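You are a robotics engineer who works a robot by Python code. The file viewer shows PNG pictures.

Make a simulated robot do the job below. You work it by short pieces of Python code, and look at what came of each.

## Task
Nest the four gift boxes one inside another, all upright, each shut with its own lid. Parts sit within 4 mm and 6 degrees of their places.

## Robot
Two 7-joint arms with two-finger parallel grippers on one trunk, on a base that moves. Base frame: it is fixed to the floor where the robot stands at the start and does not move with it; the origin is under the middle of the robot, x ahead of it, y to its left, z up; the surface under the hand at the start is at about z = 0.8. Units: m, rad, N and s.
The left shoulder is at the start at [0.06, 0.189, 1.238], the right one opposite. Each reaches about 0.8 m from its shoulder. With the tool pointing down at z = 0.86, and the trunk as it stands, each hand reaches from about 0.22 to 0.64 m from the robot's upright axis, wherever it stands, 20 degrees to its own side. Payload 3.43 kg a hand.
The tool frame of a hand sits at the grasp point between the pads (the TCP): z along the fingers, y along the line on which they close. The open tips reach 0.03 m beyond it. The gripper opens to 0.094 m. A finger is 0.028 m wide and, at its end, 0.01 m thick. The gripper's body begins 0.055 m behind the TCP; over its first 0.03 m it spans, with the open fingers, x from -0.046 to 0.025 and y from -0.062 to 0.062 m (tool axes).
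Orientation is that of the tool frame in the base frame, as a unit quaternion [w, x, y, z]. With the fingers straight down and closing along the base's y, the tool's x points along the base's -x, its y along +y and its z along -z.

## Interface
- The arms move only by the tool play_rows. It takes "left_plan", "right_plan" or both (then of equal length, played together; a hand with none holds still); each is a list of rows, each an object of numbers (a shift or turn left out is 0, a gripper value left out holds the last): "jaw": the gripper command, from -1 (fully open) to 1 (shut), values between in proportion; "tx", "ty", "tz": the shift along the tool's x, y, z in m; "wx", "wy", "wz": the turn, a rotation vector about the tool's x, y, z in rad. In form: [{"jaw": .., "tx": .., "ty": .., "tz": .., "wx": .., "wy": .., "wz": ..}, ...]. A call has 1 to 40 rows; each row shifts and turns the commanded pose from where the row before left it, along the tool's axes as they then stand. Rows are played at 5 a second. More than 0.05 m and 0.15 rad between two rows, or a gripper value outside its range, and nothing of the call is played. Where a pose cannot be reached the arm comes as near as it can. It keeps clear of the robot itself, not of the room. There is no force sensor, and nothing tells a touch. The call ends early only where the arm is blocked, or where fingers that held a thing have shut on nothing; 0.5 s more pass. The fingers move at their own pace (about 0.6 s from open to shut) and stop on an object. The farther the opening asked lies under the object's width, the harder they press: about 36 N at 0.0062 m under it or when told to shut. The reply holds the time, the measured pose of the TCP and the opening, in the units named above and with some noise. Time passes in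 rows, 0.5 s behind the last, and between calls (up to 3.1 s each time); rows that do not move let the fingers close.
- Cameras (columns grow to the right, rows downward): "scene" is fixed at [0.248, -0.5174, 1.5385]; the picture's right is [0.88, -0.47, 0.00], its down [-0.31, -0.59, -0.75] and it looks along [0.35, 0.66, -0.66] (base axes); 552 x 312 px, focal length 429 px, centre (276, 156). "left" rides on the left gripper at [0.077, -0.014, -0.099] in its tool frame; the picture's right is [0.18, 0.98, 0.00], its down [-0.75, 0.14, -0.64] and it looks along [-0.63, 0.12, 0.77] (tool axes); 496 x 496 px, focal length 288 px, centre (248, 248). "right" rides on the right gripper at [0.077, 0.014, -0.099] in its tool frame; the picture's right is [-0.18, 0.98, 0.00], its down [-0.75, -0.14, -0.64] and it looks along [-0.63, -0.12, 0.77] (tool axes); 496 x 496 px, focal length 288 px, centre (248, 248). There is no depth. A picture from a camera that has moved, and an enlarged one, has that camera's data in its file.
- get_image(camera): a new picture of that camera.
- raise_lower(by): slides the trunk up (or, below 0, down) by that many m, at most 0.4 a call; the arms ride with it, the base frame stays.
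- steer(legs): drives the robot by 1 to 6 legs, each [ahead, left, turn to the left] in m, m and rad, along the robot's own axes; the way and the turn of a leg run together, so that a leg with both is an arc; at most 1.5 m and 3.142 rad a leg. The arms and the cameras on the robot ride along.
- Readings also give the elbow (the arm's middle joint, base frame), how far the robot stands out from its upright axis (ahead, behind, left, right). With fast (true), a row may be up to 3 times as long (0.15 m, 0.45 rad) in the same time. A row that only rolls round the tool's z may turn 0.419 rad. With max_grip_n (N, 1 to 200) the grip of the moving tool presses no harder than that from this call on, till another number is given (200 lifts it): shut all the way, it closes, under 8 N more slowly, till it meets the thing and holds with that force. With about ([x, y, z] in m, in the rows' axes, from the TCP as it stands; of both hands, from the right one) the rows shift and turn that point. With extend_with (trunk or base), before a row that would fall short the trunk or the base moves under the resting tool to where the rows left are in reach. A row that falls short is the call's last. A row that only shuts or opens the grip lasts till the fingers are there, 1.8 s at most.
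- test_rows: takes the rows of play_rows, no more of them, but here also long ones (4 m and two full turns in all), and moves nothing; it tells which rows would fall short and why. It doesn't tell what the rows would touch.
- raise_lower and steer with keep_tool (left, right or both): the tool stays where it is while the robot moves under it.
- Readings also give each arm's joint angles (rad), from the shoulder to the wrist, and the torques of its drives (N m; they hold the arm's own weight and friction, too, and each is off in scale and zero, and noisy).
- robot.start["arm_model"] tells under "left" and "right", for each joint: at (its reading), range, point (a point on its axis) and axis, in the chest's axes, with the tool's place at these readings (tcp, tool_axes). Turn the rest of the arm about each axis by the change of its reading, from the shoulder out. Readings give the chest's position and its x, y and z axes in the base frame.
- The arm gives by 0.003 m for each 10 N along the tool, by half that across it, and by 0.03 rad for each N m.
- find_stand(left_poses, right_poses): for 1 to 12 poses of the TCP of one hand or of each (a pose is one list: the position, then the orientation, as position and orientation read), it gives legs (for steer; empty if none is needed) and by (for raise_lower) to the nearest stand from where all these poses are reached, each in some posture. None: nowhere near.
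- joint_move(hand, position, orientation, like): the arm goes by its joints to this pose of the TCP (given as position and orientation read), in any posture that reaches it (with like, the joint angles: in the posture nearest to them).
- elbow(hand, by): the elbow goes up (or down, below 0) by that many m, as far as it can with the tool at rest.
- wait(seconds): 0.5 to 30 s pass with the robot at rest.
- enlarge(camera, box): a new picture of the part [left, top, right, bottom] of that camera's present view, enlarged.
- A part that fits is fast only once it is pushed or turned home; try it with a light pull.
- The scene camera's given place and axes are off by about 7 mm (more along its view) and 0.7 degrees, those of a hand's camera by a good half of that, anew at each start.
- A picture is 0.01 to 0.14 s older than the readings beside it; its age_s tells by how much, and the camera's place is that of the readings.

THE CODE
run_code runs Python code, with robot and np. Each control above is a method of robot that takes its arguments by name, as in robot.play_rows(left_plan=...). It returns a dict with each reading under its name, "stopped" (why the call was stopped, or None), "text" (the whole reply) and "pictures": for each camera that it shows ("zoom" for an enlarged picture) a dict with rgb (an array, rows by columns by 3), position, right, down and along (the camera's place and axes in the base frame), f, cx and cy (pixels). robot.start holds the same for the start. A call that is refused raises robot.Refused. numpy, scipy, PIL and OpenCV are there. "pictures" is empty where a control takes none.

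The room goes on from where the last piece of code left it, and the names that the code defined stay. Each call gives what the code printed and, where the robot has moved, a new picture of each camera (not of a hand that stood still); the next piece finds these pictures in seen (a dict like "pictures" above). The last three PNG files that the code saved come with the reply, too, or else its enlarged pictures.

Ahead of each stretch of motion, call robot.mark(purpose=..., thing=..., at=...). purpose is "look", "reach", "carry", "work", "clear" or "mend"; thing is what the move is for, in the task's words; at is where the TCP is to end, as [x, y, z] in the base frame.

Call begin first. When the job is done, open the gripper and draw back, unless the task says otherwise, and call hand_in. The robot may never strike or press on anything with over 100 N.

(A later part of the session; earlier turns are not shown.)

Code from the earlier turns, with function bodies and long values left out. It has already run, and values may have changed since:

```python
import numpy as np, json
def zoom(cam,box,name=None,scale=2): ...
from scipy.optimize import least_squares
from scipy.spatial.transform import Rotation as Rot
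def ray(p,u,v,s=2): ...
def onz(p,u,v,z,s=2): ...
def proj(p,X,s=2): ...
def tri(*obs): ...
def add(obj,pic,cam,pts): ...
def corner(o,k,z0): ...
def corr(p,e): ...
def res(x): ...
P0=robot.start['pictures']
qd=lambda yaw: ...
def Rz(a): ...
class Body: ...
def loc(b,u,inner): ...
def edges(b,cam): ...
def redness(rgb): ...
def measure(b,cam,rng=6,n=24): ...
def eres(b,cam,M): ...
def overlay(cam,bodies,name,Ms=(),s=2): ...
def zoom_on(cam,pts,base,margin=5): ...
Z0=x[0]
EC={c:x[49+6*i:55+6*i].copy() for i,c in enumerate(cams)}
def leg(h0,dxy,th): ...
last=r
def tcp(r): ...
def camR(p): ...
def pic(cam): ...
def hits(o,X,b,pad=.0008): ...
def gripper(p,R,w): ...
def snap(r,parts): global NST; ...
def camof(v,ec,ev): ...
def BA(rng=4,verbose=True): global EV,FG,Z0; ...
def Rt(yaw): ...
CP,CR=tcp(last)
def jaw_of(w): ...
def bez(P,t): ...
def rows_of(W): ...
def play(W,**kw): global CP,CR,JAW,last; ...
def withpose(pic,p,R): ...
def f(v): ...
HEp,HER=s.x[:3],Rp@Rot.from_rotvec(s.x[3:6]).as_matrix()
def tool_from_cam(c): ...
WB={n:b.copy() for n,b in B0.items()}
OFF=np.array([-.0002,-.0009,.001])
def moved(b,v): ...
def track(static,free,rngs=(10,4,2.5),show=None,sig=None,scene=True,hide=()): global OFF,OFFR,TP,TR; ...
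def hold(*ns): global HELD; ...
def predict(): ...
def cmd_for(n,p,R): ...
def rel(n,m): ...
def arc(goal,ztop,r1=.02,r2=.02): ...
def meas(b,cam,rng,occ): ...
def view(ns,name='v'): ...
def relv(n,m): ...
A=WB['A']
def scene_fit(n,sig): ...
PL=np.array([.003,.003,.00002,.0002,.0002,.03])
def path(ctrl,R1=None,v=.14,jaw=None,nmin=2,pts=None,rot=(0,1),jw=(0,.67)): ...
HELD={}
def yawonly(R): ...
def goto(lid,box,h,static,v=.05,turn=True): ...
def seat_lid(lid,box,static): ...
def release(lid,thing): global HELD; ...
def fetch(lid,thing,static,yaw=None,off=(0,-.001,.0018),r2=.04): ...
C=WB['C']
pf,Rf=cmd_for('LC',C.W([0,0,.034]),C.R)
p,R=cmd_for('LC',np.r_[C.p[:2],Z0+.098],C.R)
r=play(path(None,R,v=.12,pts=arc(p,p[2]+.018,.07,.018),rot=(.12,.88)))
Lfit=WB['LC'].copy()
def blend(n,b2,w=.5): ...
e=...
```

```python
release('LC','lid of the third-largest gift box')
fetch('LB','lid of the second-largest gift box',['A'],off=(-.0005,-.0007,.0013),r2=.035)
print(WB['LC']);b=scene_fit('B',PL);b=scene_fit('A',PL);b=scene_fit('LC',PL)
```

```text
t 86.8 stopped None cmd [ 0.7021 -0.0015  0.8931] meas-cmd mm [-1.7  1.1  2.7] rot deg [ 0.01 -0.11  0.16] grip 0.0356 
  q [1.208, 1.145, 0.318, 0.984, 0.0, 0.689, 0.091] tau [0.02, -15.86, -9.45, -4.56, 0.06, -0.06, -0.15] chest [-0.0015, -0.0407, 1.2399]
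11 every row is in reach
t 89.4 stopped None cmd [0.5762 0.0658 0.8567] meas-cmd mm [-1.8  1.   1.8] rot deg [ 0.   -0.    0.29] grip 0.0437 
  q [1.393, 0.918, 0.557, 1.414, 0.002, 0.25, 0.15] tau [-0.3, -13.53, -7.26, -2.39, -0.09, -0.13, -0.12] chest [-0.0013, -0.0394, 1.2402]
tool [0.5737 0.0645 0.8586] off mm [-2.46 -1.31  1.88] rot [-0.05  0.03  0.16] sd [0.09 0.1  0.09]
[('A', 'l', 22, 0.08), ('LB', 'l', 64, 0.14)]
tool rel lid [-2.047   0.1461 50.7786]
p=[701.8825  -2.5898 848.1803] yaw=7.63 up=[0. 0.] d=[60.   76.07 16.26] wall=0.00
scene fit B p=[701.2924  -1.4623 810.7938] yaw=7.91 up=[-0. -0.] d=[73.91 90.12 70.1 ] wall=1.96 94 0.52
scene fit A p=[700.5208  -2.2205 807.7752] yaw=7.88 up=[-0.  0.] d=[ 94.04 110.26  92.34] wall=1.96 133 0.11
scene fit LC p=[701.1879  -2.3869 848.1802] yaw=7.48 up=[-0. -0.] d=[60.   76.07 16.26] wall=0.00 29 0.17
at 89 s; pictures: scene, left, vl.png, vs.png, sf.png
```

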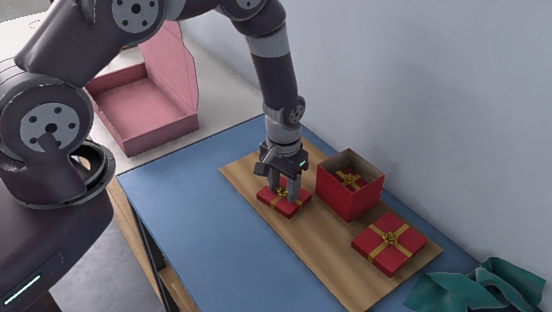

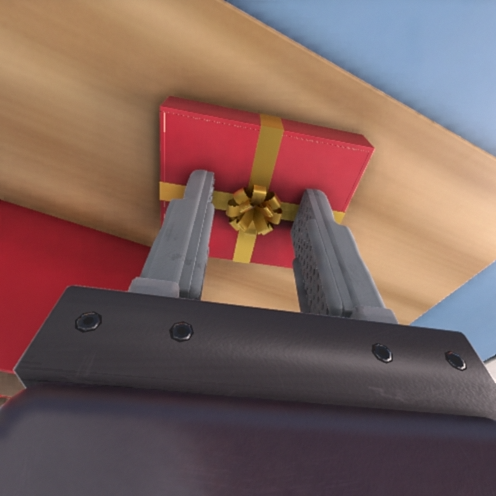

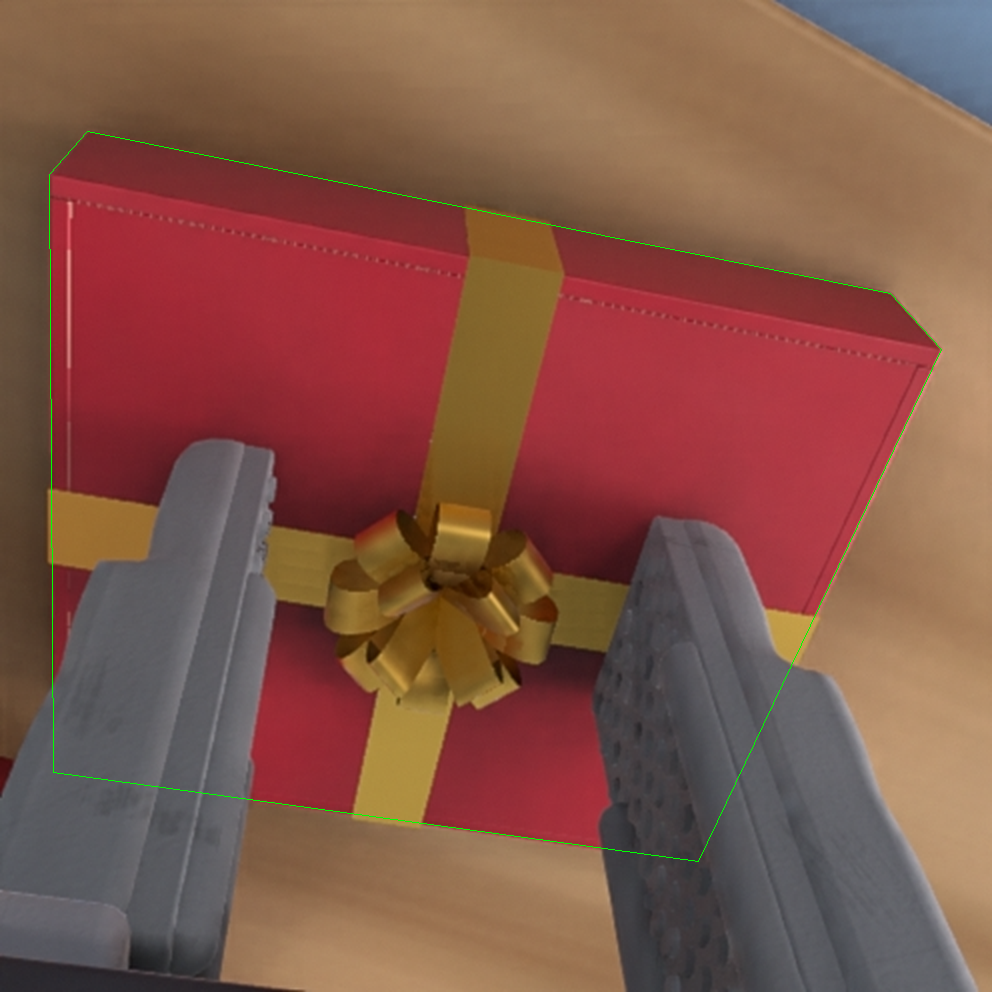

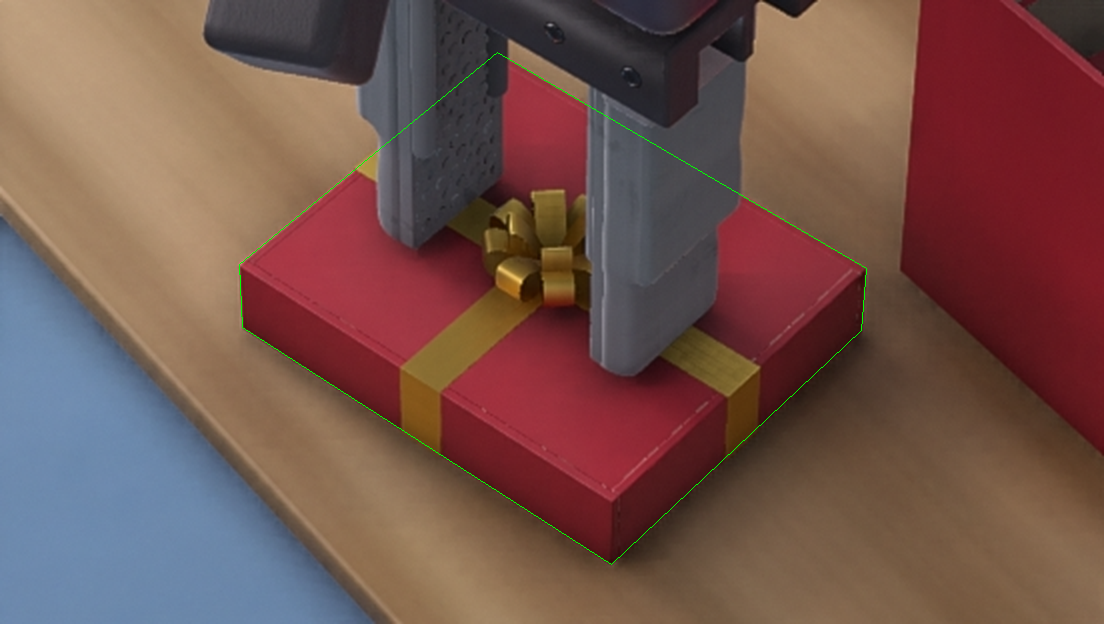

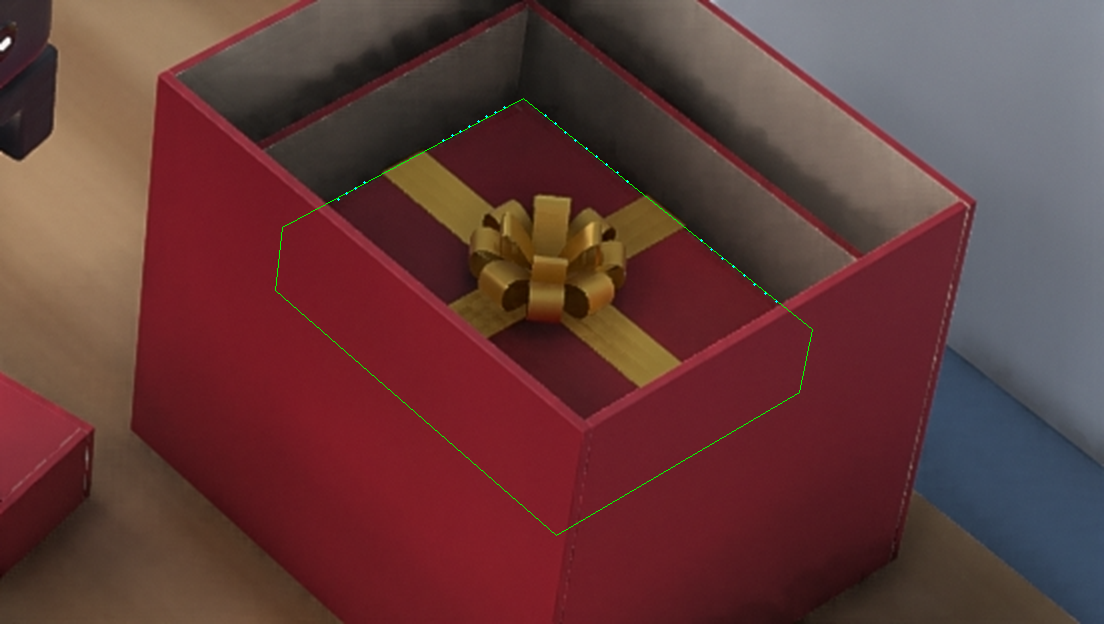

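```python
q=CP+[.0012,.0005,-.0008]
r=play([(q,CR,None),(q,CR,1.0)],max_grip_n=25);track(['A'],['LB'],sig={'LB':[.002,.002,.0003,.008,.008,.02]});hold('LB')
assert .021<r['left_grip_width']<.027
Bx=WB['B'];Bx.p[:2]=[.70112,-.00175];pf,Rf=cmd_for('LB',Bx.W([0,0,.054]),Bx.R)
robot.mark(purpose='carry',thing='lid of the second-largest gift box',at=pf.tolist())
OFF[:]=[0,-.0008,.0022];OFFR=Rot.from_rotvec(np.radians([-.08,.03,.05])).as_matrix();p,R=cmd_for('LB',np.r_[Bx.p[:2],Z0+.097],Bx.R)
r=play(path(None,R,v=.11,pts=arc(p,p[2]+.018,.035,.018),rot=(.15,.85)));predict();track(['A','LA'],['LB'],sig={'LB':[.002]*3+[.008]*3},show=['LB','B']);print(HELD['LB'][0]*1000);rel('LB','B');Lfit=WB['LB'].copy();predict();rel('LB','B')
```

```text
t 90.5 stopped None cmd [0.5774 0.0663 0.8559] meas-cmd mm [-1.3 -0.4  2. ] rot deg [0.09 0.13 0.29] grip 0.0237 
  q [1.393, 0.923, 0.552, 1.405, -0.002, 0.26, 0.154] tau [-0.05, -13.22, -6.95, -2.37, -0.04, -0.1, -0.09] chest [-0.0013, -0.0395, 1.2402]
tool [0.576  0.0652 0.8587] off mm [-1.35 -1.1   2.81] rot [-0.    0.16  0.11] sd [0.15 0.2  0.21]
LB p=[575.734   65.0607 807.6652] yaw=21.29 up=[0.02 0.07] d=[80.1 96.2 18.2] wall=0.00 
   sd mm [0.13 0.17 0.2 ] deg [0.21 0.16 0.11] in tool [ 0.19 -0.07 51.02]
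[('A', 'l', 28, 0.11), ('LB', 'l', 66, 0.19), ('LB', 's', 65, 0.08)]
t 93.4 stopped None cmd [ 0.7014 -0.0009  0.9536] meas-cmd mm [-0.7  0.3  2.8] rot deg [-0.2   0.13  0.32] grip 0.0237 
  q [1.211, 1.007, 0.281, 1.103, 0.0, 0.752, 0.103] tau [-0.24, -15.22, -9.79, -4.88, 0.01, -0.03, -0.13] chest [-0.0011, -0.0398, 1.2402]
tool [ 0.7007 -0.0016  0.957 ] off mm [-0.67 -0.62  3.43] rot [-0.28 -0.02  0.22] sd [0.08 0.15 0.18]
LB p=[699.5571  -2.8833 907.8256] yaw=7.85 up=[0.13 0.12] d=[80.1 96.2 18.2] wall=0.00 
   sd mm [0.11 0.12 0.16] deg [0.24 0.22 0.12] in tool [ 1.28 -1.06 49.21]
[('A', 'l', 82, 0.16), ('LA', 'l', 38, 0.32), ('LB', 'l', 42, 0.26), ('LB', 's', 54, 0.32)]
[ 0.186  -0.0701 51.0207]
LB rel B mm [-1.7  -0.91 97.03] deg [-0.1   0.14 -0.06]
LB rel B mm [-0.62  0.09 95.21] deg [-0.2  -0.02  0.17]
at 93 s; pictures: scene, left, t_left.png, t_scene.png
```

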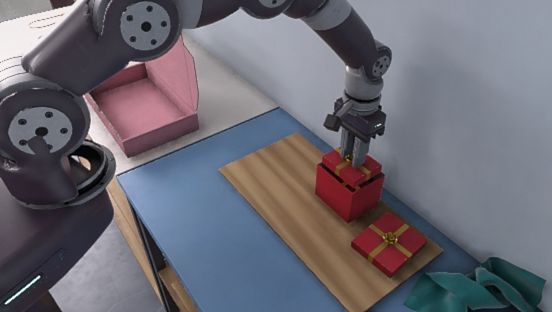

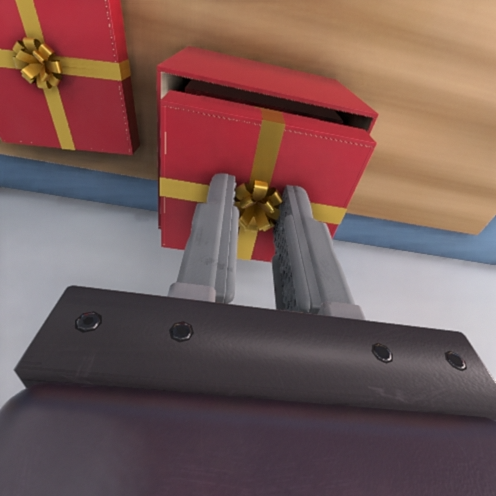

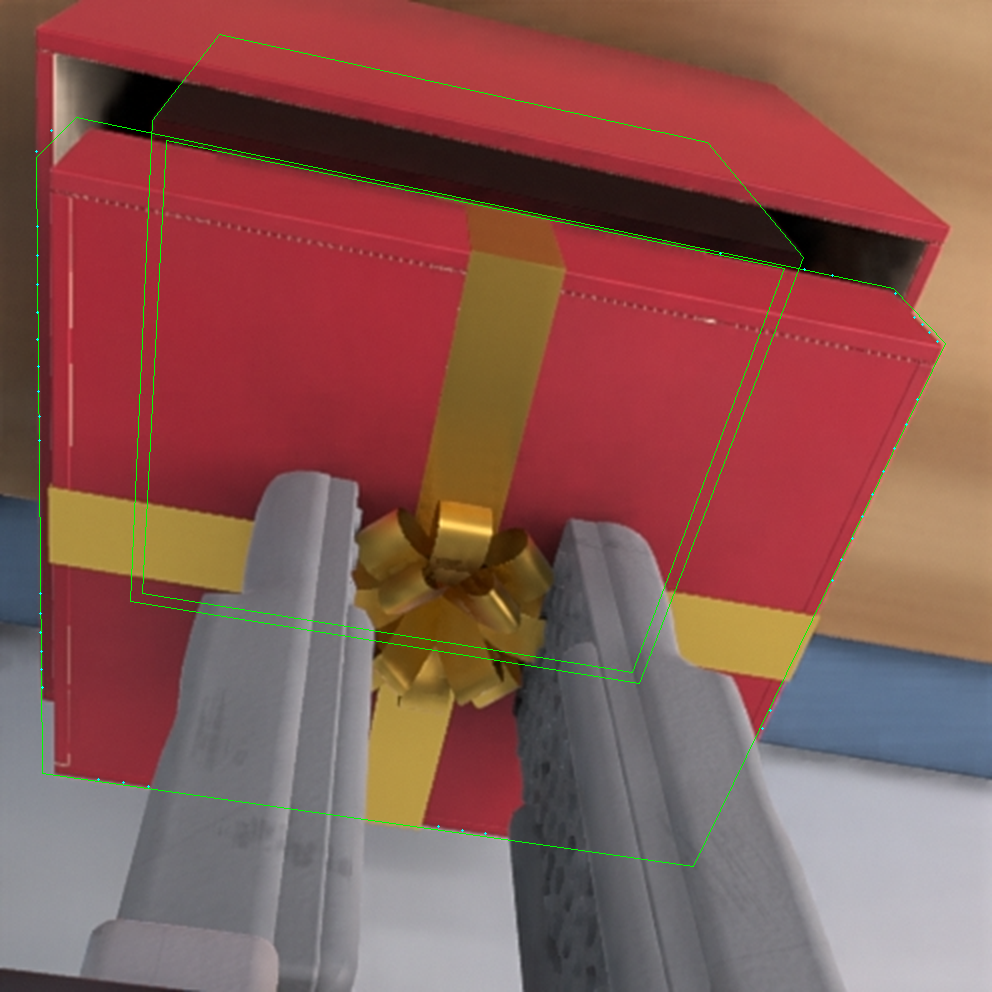

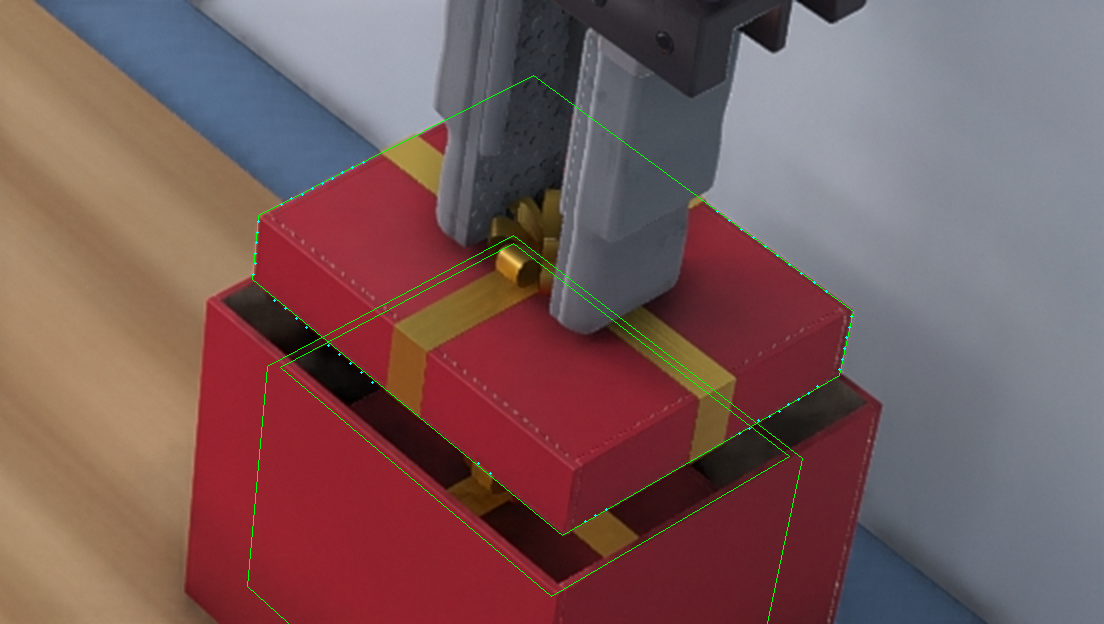

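```python
OFF[:]=[-.0003,-.0006,.0030]
e=goto('LB','B',.0025,['A','LA'])
if abs(e[:2]).max()>.0008: e=goto('LB','B',.0015,['A','LA'],turn=False)
if abs(e[:2]).max()<.0008: print(seat_lid('LB','B',['A','LA']))
view(['LB','A'])
```

```text
t 94.4 stopped None cmd [ 0.7017 -0.001   0.9314] meas-cmd mm [0.3 2.2 1.9] rot deg [-0.2   0.13  0.49] grip 0.0237 
  q [1.211, 1.065, 0.283, 1.066, 0.0, 0.728, 0.101] tau [-0.11, -16.18, -9.19, -4.31, 0.0, -0.14, -0.13] chest [-0.0009, -0.0398, 1.2402]
tool [ 0.7017 -0.0012  0.9343] off mm [ 0.07 -0.24  2.85] rot [-0.17  0.07  0.34] sd [0.08 0.06 0.07]
[('A', 'l', 184, 0.17), ('LA', 'l', 37, 0.36)]
LB rel B mm [ 0.35  0.41 72.45] deg [-0.08  0.05  0.12]
  over rim mm [0.35 0.41 2.35]
t 95.5 stopped None cmd [ 0.7014 -0.0014  0.9251] meas-cmd mm [-0.6  1.3  1.1] rot deg [-0.07  0.03  0.02] grip 0.0237 
  q [1.208, 1.08, 0.284, 1.058, 0.0, 0.721, 0.098] tau [-0.2, -16.07, -9.3, -4.57, 0.0, -0.11, -0.15] chest [-0.0009, -0.0398, 1.2402]
tool [ 0.7012 -0.0025  0.9277] off mm [-0.21 -1.12  2.66] rot [-0.14  0.19 -0.1 ] sd [0.08 0.06 0.06]
[('A', 'l', 175, 0.14), ('LA', 'l', 37, 0.31)]
  over rim mm [-0.5 -0.8 -4.2]
t 96.6 stopped None cmd [ 0.7014 -0.0014  0.9109] meas-cmd mm [-0.5  2.1  2.9] rot deg [-0.19  0.02 -0.09] grip 0.0237 
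  q [1.21, 1.11, 0.286, 1.038, 0.0, 0.705, 0.096] tau [0.48, -13.2, -7.52, -3.5, 0.01, 0.18, -0.17] chest [-0.0026, -0.0403, 1.2408]
tool [ 0.7007 -0.0023  0.9159] off mm [-0.63 -0.9   5.07] rot [-0.13  0.01 -0.15] sd [0.07 0.05 0.06]
[('A', 'l', 173, 0.14), ('LA', 'l', 34, 0.27)]
  over rim mm [ -0.73  -0.53 -15.98] home -16.2
LB rel B mm [-0.73 -0.53 54.12] deg [-0.05 -0.01 -0.37]
True
at 97 s; pictures: scene, left, vl.png, vs.png
```

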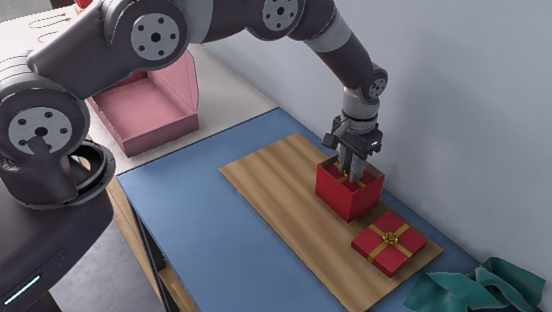

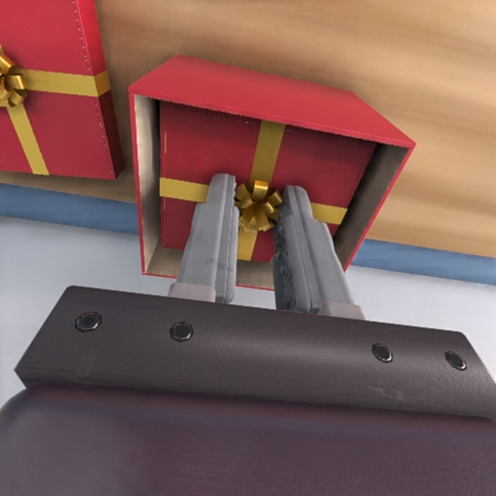

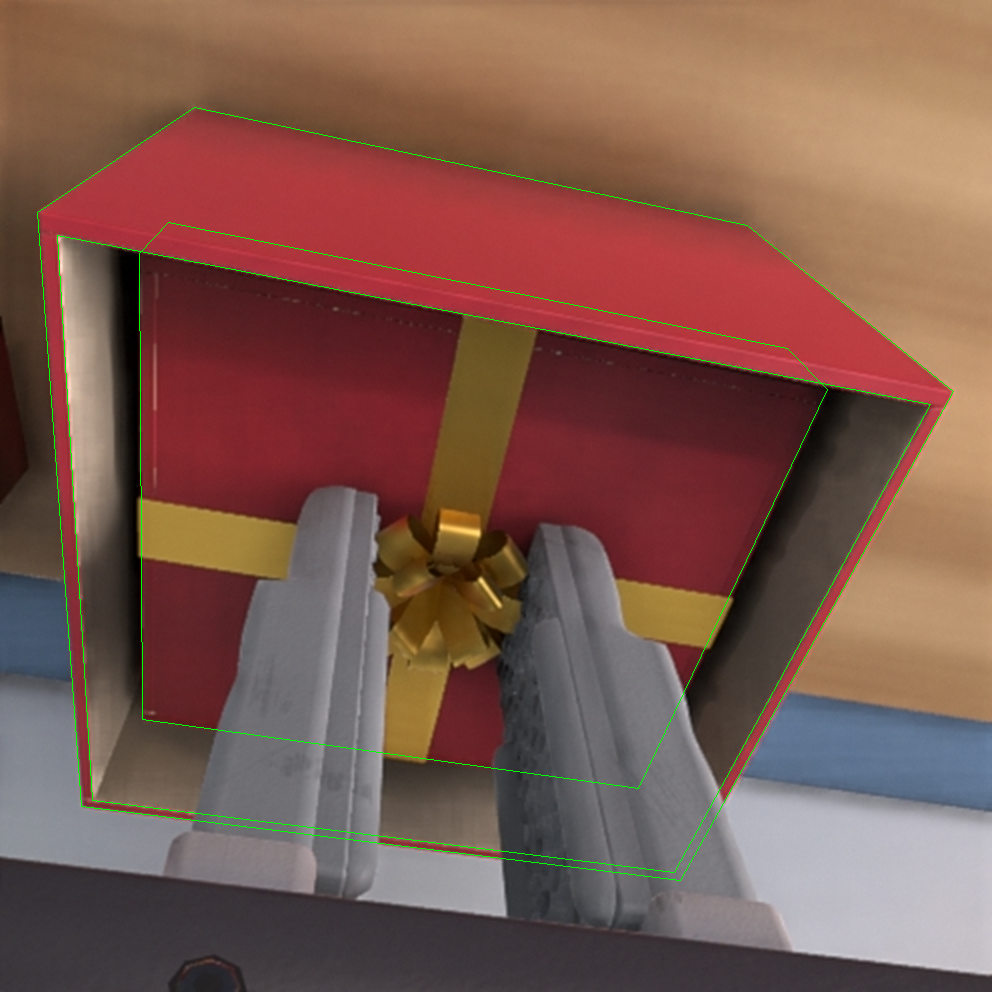

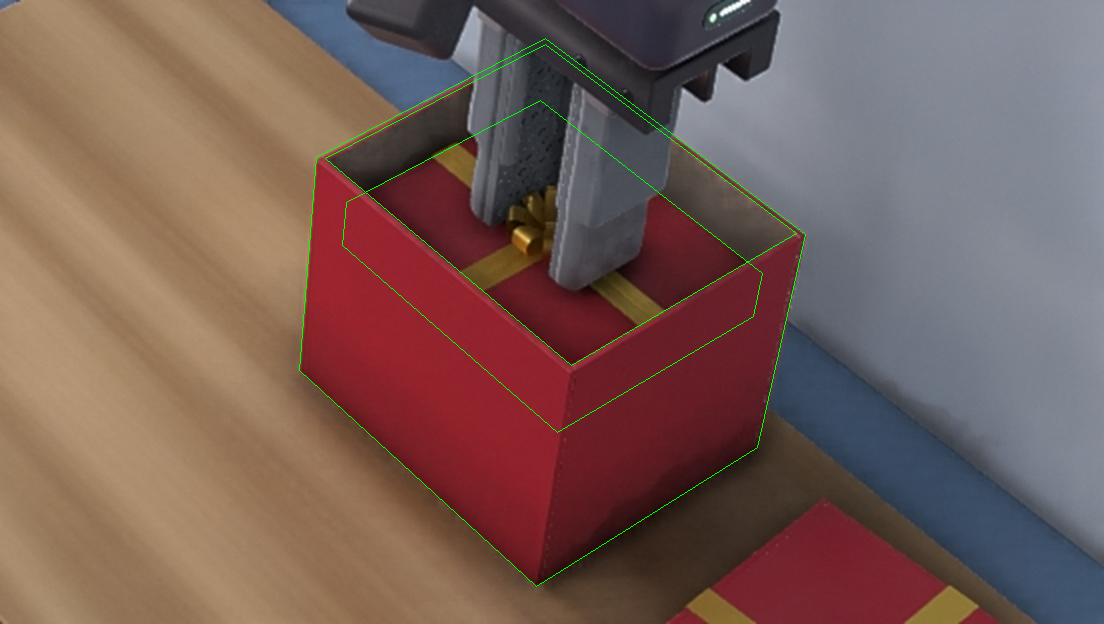

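```python
release('LB','lid of the second-largest gift box')
fetch('LA','lid of the largest gift box',['A'],off=(-.0003,-.001,.0022),r2=.04)
print(WB['LB']);b=scene_fit('A',PL);b=scene_fit('LB',PL)
```

```text
t 97.3 stopped None cmd [ 0.7014 -0.0014  0.9134] meas-cmd mm [-1.1  1.1  1.9] rot deg [-0.08  0.14  0.02] grip 0.0355 
  q [1.208, 1.107, 0.286, 1.04, -0.002, 0.707, 0.098] tau [-0.19, -16.09, -9.41, -4.44, -0.03, -0.05, -0.1] chest [-0.0006, -0.0399, 1.241]
10 every row is in reach
t 99.7 stopped None cmd [ 0.6996 -0.1499  0.8581] meas-cmd mm [1.4 0.8 1.1] rot deg [ 0.03 -0.23 -0.12] grip 0.0437 
  q [0.92, 1.333, 0.232, 0.841, 0.0, 0.73, 0.473] tau [0.08, -16.71, -8.97, -4.39, 0.02, -0.14, -0.18] chest [-0.0026, -0.0407, 1.2402]
tool [ 0.7006 -0.152   0.8607] off mm [ 1.05 -2.01  2.69] rot [-0.32  0.11 -0.08] sd [0.1  0.1  0.11]
[('A', 'l', 26, 0.13), ('LA', 'l', 66, 0.23)]
tool rel lid [ 1.0912 -1.2907 52.9673]
p=[700.4714  -2.3718 864.9138] yaw=7.54 up=[0. 0.] d=[80.1 96.2 18.2] wall=0.00
scene fit A p=[700.4606  -2.3032 807.7748] yaw=7.82 up=[0. 0.] d=[ 94.04 110.26  92.34] wall=1.96 119 0.18
scene fit LB p=[700.5604  -1.9863 864.9138] yaw=7.73 up=[-0. -0.] d=[80.1 96.2 18.2] wall=0.00 32 0.04
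at 100 s; pictures: scene, left, vl.png, vs.png, sf.png
```

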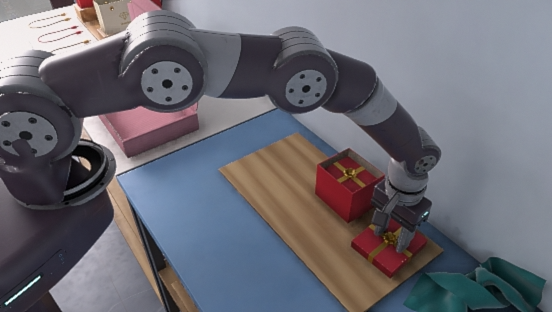

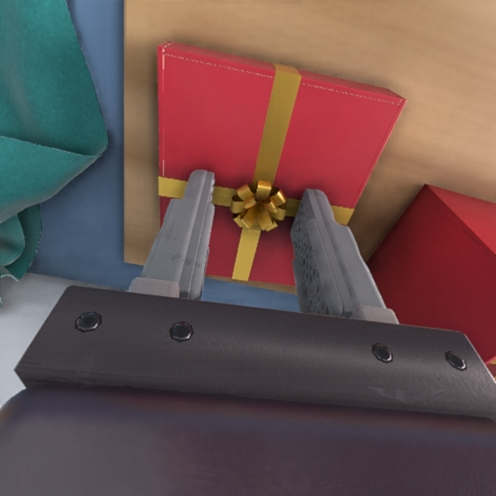

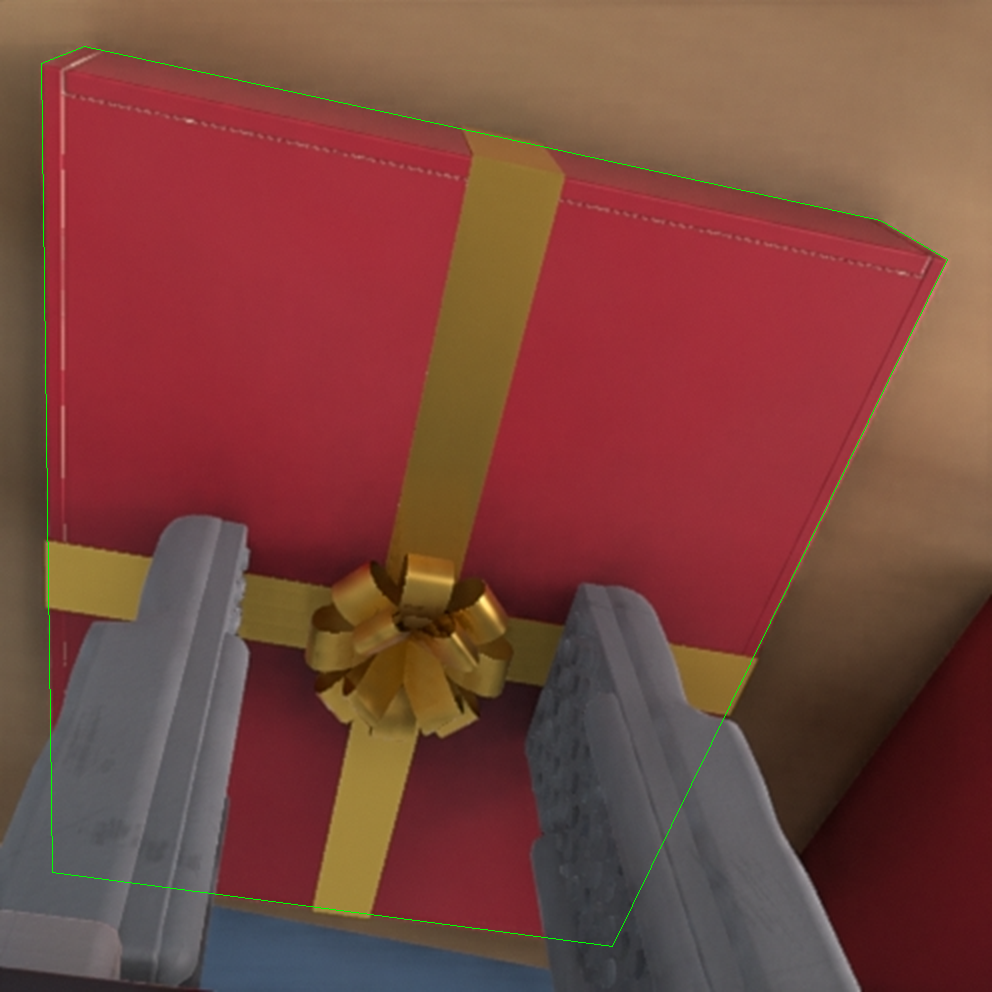

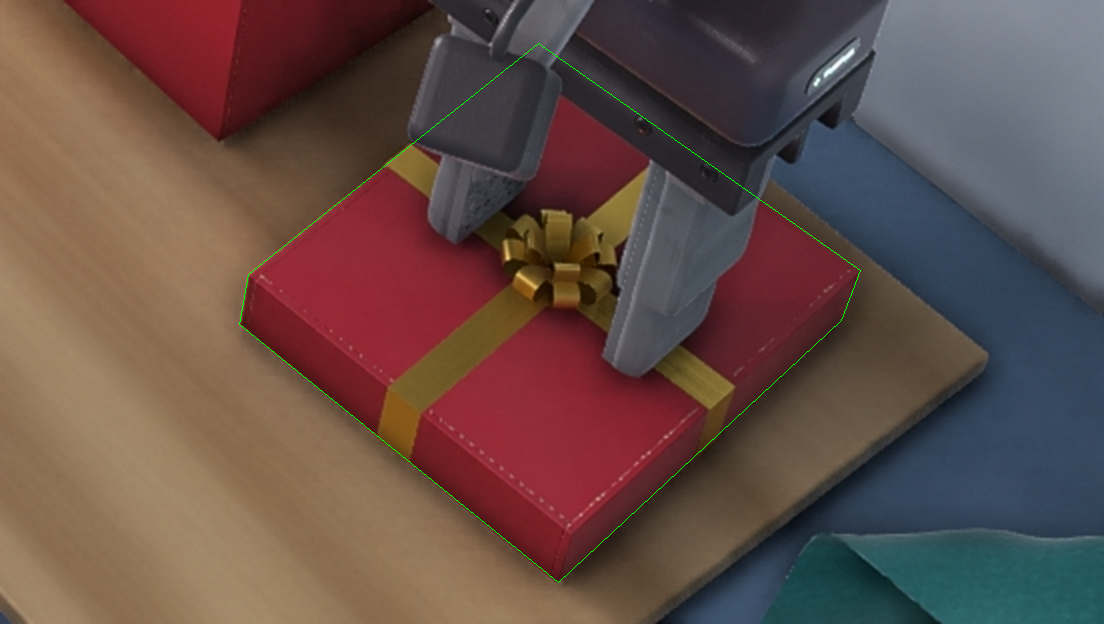

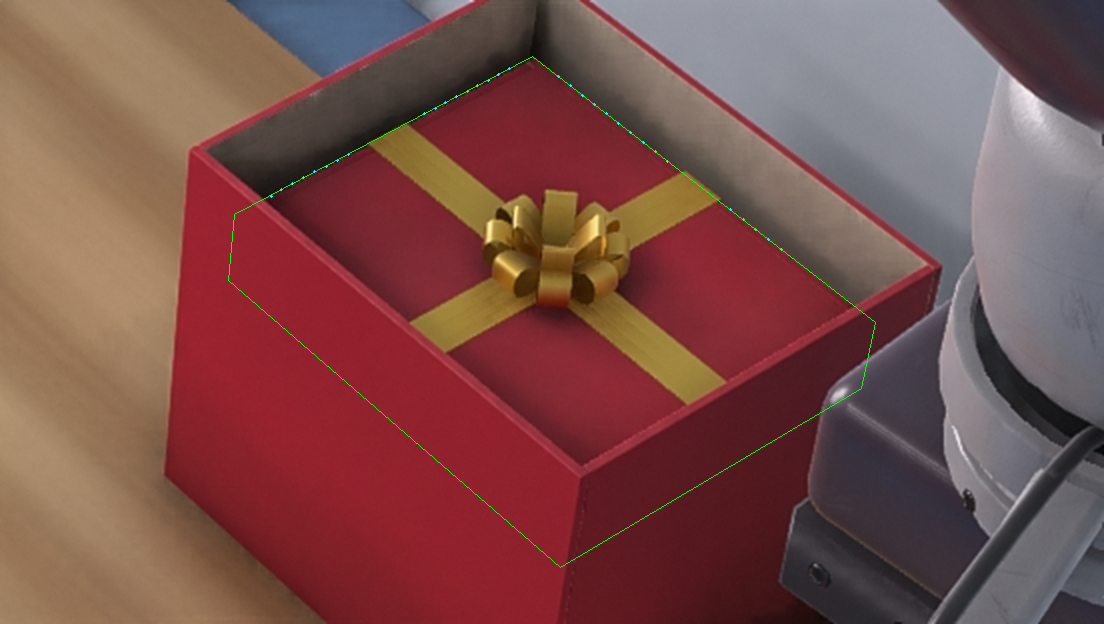

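```python
r=play([(CP,CR,1.0)],max_grip_n=25);track(['A'],['LA'],sig={'LA':[.002,.002,.0003,.008,.008,.02]})
assert .021<r['left_grip_width']<.027
L=WB['LA'];WB['LA']=Body(L.p,L.R@Rz(np.pi/2),L.d[[1,0,2]]);hold('LA')
def track_held(static,free=(),**kw):
    """tool pose from the hand camera (static parts) and the scene camera (held lid)"""
    global OFF,OFFR,TP,TR
    Tp,TRm=CP+OFF,OFFR@CR;base=withpose(pic('left'),Tp+TRm@HEp,TRm@HER);n=list(HELD)[0];a,Am=HELD[n]
    V=[(k,'left',zoom_on('left',WB[k].corners(),base,12)) for k in static]+[(n,'scene',corr(zoom_on('scene',WB[n].corners(),corr(P0['scene'],EC['scene']),6),EC['scene']))]
    S=np.array([.0012]*3+[.003]*3)
    def un(x):
        p=Tp+x[:3];R=Rot.from_rotvec(x[3:6]).as_matrix()@TRm;b=dict(WB);b[n]=Body(p+R@a,R@Am,WB[n].d)
        return p,R,b,[withpose(v[2],p+R@HEp,R@HER) if v[1]=='left' else v[2] for v in V]
    x=np.zeros(6)
    for rng in(7,3,2):
        p,R,b,cs=un(x);occ=list(b.values())+gripper(p,R,last['left_grip_width']);Ms=[meas(b[v[0]],c,rng,occ) for v,c in zip(V,cs)];sc=max(.5,rng/5)
        def f(x):
            p,R,b,cs=un(x);r=[x/S]
            for v,c,M in zip(V,cs,Ms): e=eres(b[v[0]],c,M)/sc;r.append(np.sign(e)*np.sqrt(np.log1p(e*e))*.6)
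            return np.concatenate(r)
        s=least_squares(f,x,x_scale=.001);x=s.x
    p,R,b,cs=un(x);TP,TR=p,R;OFF=p-CP;OFFR=R@CR.T;sd=np.sqrt(np.diag(np.linalg.inv(s.jac.T@s.jac)))
    print('tool',p,'off',(OFF*1000).round(2),'rot',np.degrees(Rot.from_matrix(OFFR).as_rotvec()).round(2),'sd',(sd*1000).round(2),[(v[0],v[1][0],len(M),float(np.median(abs(eres(b[v[0]],c,M))).round(2))) for v,c,M in zip(V,cs,Ms) if len(M)])
pf,Rf=cmd_for('LA',A.W([0,0,.074]),A.R)
robot.mark(purpose='carry',thing='lid of the largest gift box',at=pf.tolist())
OFF[:]=[0,-.0008,.0025];OFFR=Rot.from_rotvec(np.radians([0,.15,0])).as_matrix();p,R=cmd_for('LA',A.W([0,0,A.d[2]+.004]),A.R)
W=path(None,R,v=.11,pts=arc(p,p[2]+.02,.035,.016),rot=(.12,.88));t=robot.test_rows(left_plan=rows_of(W))['text'];print(len(W),t);assert 'every row' in t
r=play(W);predict();track_held(['A']);predict();rel('LA','A');view(['LA','A'])
```

```text
t 100.9 stopped None cmd [ 0.6996 -0.1499  0.8581] meas-cmd mm [1.6 1.3 1. ] rot deg [ 0.11  0.01 -0.  ] grip 0.0236 
  q [0.92, 1.342, 0.227, 0.834, -0.002, 0.738, 0.473] tau [-0.02, -16.05, -9.01, -4.36, -0.08, -0.17, -0.14] chest [-0.0029, -0.0406, 1.2402]
tool [ 0.7008 -0.1514  0.8608] off mm [ 1.22 -1.44  2.7 ] rot [-0.37  0.18 -0.08] sd [0.19 0.19 0.26]
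LA p=[ 699.9135 -151.8666  807.6961] yaw=12.99 up=[-0.01 -0.01] d=[116.14 100.47  20.48] wall=0.00 
   sd mm [0.17 0.16 0.24] deg [0.25 0.16 0.08] in tool [ 0.74  0.02 53.07]
[('A', 'l', 33, 0.06), ('LA', 'l', 69, 0.2), ('LA', 's', 61, 0.08)]
20 every row is in reach
t 105.3 stopped None cmd [ 0.7008 -0.0024  0.9547] meas-cmd mm [0.4 1.7 1.9] rot deg [0.16 0.23 0.37] grip 0.0236 
  q [1.204, 0.998, 0.298, 1.089, -0.007, 0.759, -1.461] tau [-0.31, -15.85, -9.42, -4.5, 0.01, -0.06, -0.12] chest [-0.0019, -0.0399, 1.24]
tool [ 0.701  -0.0029  0.9579] off [ 0.18 -0.53  3.21] rot [0.04 0.17 0.08] sd [0.25 0.26 0.24 1.92 2.16 1.78] [('A', 'l', 44, 0.18), ('LA', 's', 36, 0.52)]
LA rel A mm [ 0.2   0.28 97.05] deg [0.04 0.01 0.08]
at 105 s; pictures: scene, left, vl.png, vs.png
```

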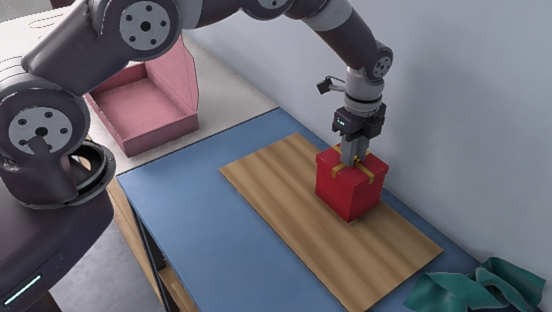

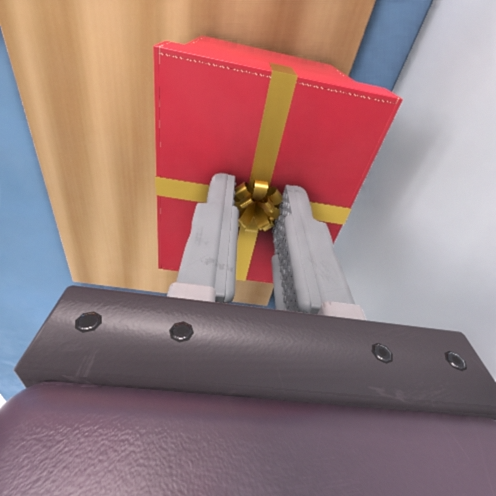

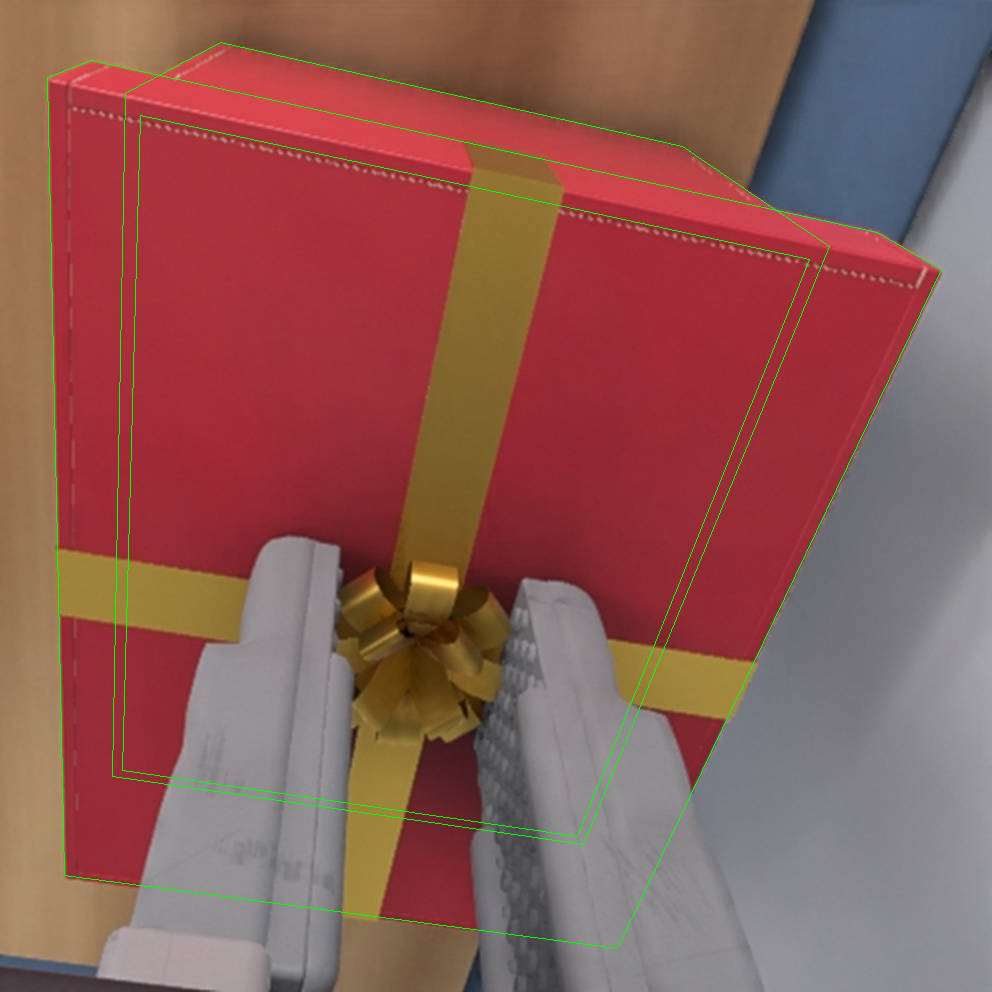

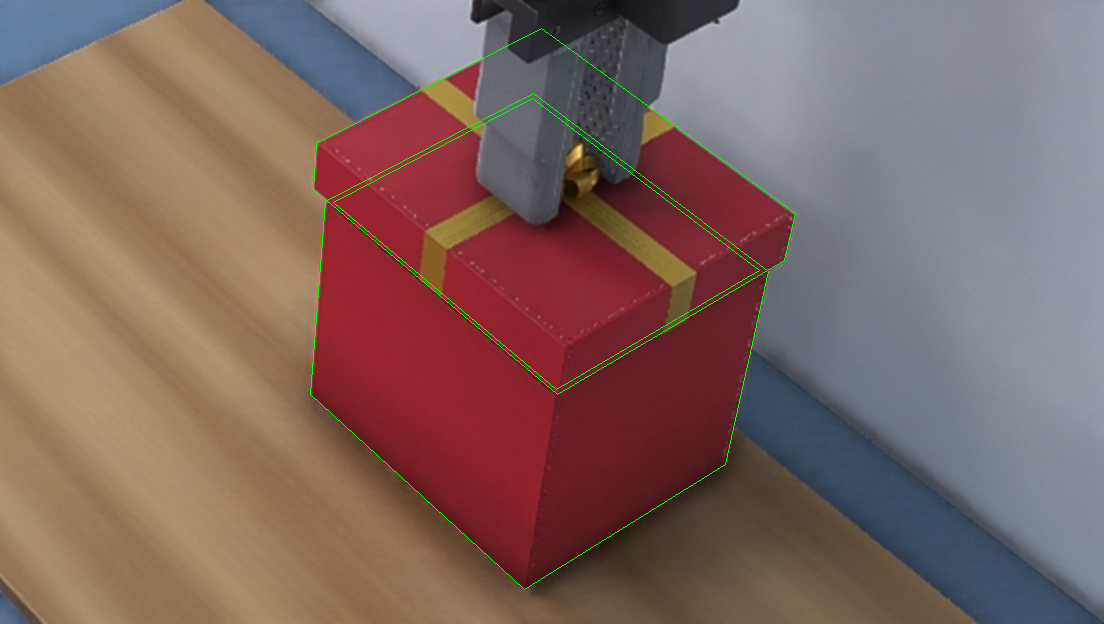

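```python
track0=track;track=track_held
print(seat_lid('LA','A',['A']));track=track0
view(['LA','A'])
```

```text
t 106.4 stopped None cmd [ 0.7007 -0.0027  0.946 ] meas-cmd mm [0.2 0.6 1.7] rot deg [0.01 0.05 0.29] grip 0.0236 
  q [1.204, 1.019, 0.3, 1.075, -0.007, 0.749, -1.461] tau [-0.02, -15.95, -9.62, -4.66, -0.05, -0.16, -0.16] chest [-0.0018, -0.0399, 1.24]
tool [ 0.7011 -0.003   0.9491] off [ 0.41 -0.31  3.08] rot [0.06 0.21 0.13] sd [0.25 0.26 0.24 2.01 2.22 1.73] [('A', 'l', 41, 0.16), ('LA', 's', 35, 0.46)]
  over rim mm [ 0.22  0.21 -4.12]
t 107.7 stopped None cmd [ 0.7007 -0.0027  0.9295] meas-cmd mm [0.  2.1 3.1] rot deg [-0.14 -0.12  0.29] grip 0.0236 
  q [1.208, 1.056, 0.304, 1.054, -0.005, 0.73, -1.466] tau [-0.22, -14.8, -8.69, -4.12, -0.01, -0.06, -0.1] chest [-0.0013, -0.04, 1.2406]
tool [ 0.7009 -0.0023  0.9346] off [0.29 0.34 5.06] rot [0.02 0.15 0.08] sd [0.24 0.28 0.2  2.35 2.36 1.59] [('A', 'l', 34, 0.08), ('LA', 's', 36, 0.18)]
  over rim mm [  0.24   0.83 -18.63] home -18.48
LA rel A mm [ 0.24  0.83 73.71] deg [ 0.02 -0.    0.08]
True
at 108 s; pictures: scene, left, vl.png, vs.png
```

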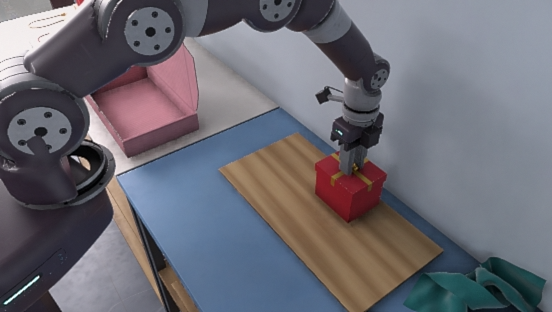

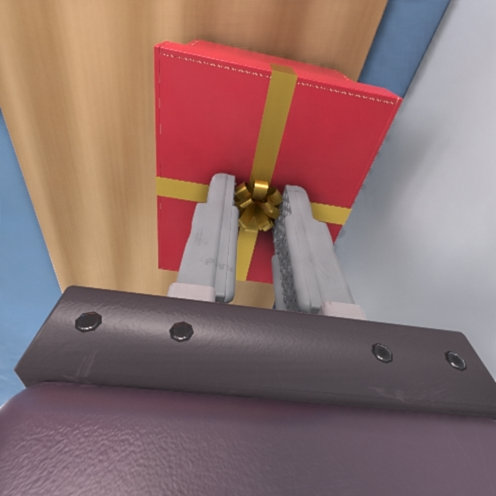

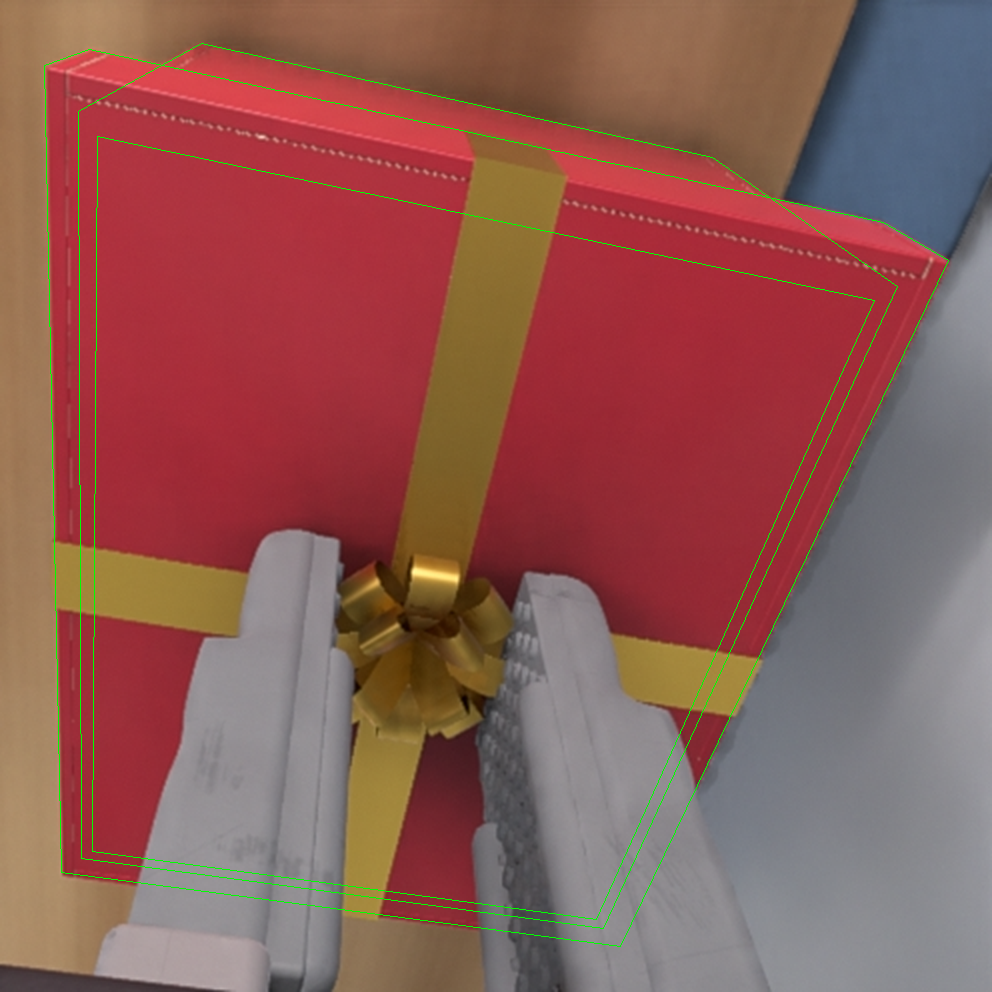

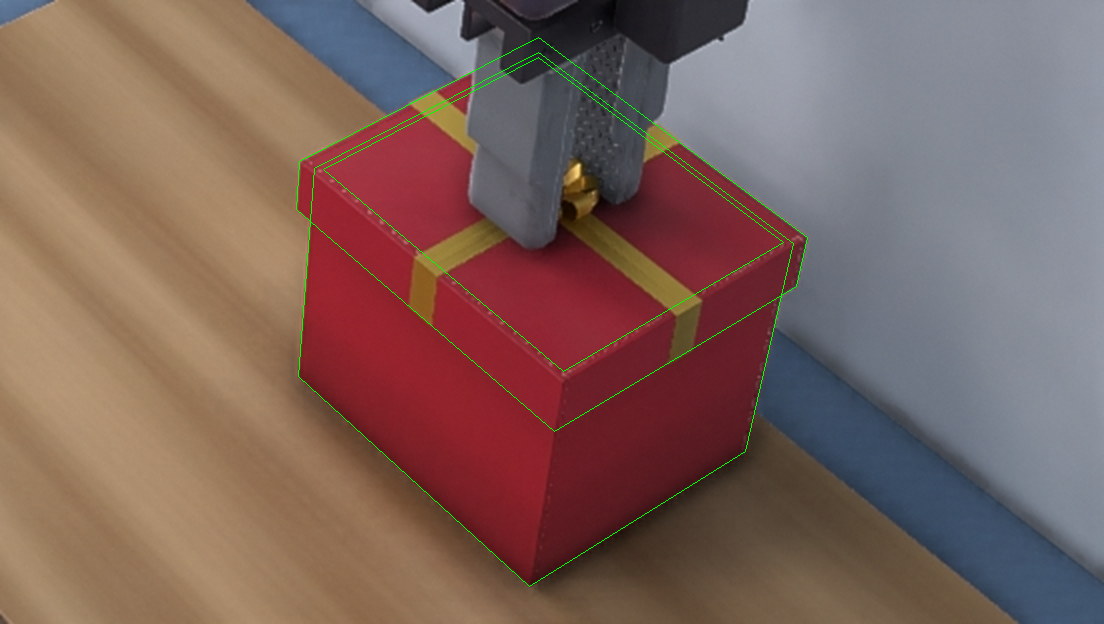

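```python
end=CP+[-.11,.02,.11]
robot.mark(purpose='clear',thing='lid of the largest gift box',at=end.tolist())
q=CP+[0,0,.002];r=play([(q,CR,None),(q,CR,jaw_of(.045))]);HELD={}
assert r['left_grip_width']>.038
r=play(path([CP+[0,0,.06],CP+[-.02,0,.10],end],CR,v=.13,jaw=-1.0))
OFF[:]=[0,-.0008,.0022];track(['A'],['LA'],sig={'LA':[.002]*3+[.01]*3});rel('LA','A')
b=scene_fit('A',PL);zoom('scene',[280,140,430,225],'final')
for a,c in[('B','A'),('C','B'),('D','C'),('LB','B'),('LC','C'),('LD','D')]: rel(a,c)
```

```text
t 108.5 stopped None cmd [ 0.7007 -0.0027  0.9315] meas-cmd mm [-0.1  1.6  1.2] rot deg [-0.06 -0.03  0.29] grip 0.0449 
  q [1.206, 1.047, 0.307, 1.063, -0.007, 0.724, -1.464] tau [-0.14, -15.66, -9.7, -4.77, -0.07, 0.02, -0.08] chest [-0.0007, -0.0401, 1.2403]
t 110.3 stopped None cmd [0.5907 0.0173 1.0395] meas-cmd mm [-0.2  1.   0.7] rot deg [ 0.02 -0.11  0.29] grip 0.0939 
  q [1.264, 0.456, 0.471, 1.621, -0.009, 0.595, -1.518] tau [0.43, -11.62, -8.86, -3.89, -0.11, -0.06, -0.14] chest [-0.0026, -0.0398, 1.2403]
tool [0.5903 0.0166 1.0414] off mm [-0.37 -0.7   1.92] rot [0.   0.   0.04] sd [0.43 0.52 0.26]
LA p=[700.25    -1.4558 881.8947] yaw=8.02 up=[ 0.21 -0.1 ] d=[100.47 116.14  20.48] wall=0.00 
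   sd mm [0.13 0.13 0.15] deg [0.24 0.2  0.16] in tool [-33.49 106.99 159.04]
[('A', 'l', 77, 0.09), ('LA', 'l', 42, 0.15), ('LA', 's', 51, 0.13)]
LA rel A mm [-0.05  0.79 74.12] deg [0.13 0.19 0.18]
scene fit A p=[700.5248  -2.0943 807.7752] yaw=8.04 up=[-0.  0.] d=[ 94.04 110.26  92.34] wall=1.96 80 0.06
final 1573.2 -14.0 58.7 (312, 552, 3)
B rel A mm [0.77 0.38 3.02] deg [ 0.   -0.    0.07]
C rel B mm [ 0.61 -0.79  2.98] deg [-0.    0.   -0.13]
D rel C mm [-0.43  0.24  3.  ] deg [-0.    0.    0.16]
LB rel B mm [-0.73 -0.53 54.12] deg [-0.    0.   -0.37]
LC rel C mm [ 0.03 -0.14 34.4 ] deg [ 0.    0.   -0.15]
LD rel D mm [-0.17  0.1  14.17] deg [ 0.   -0.    0.06]
at 110 s; pictures: scene, left, sf.png, final.png
```

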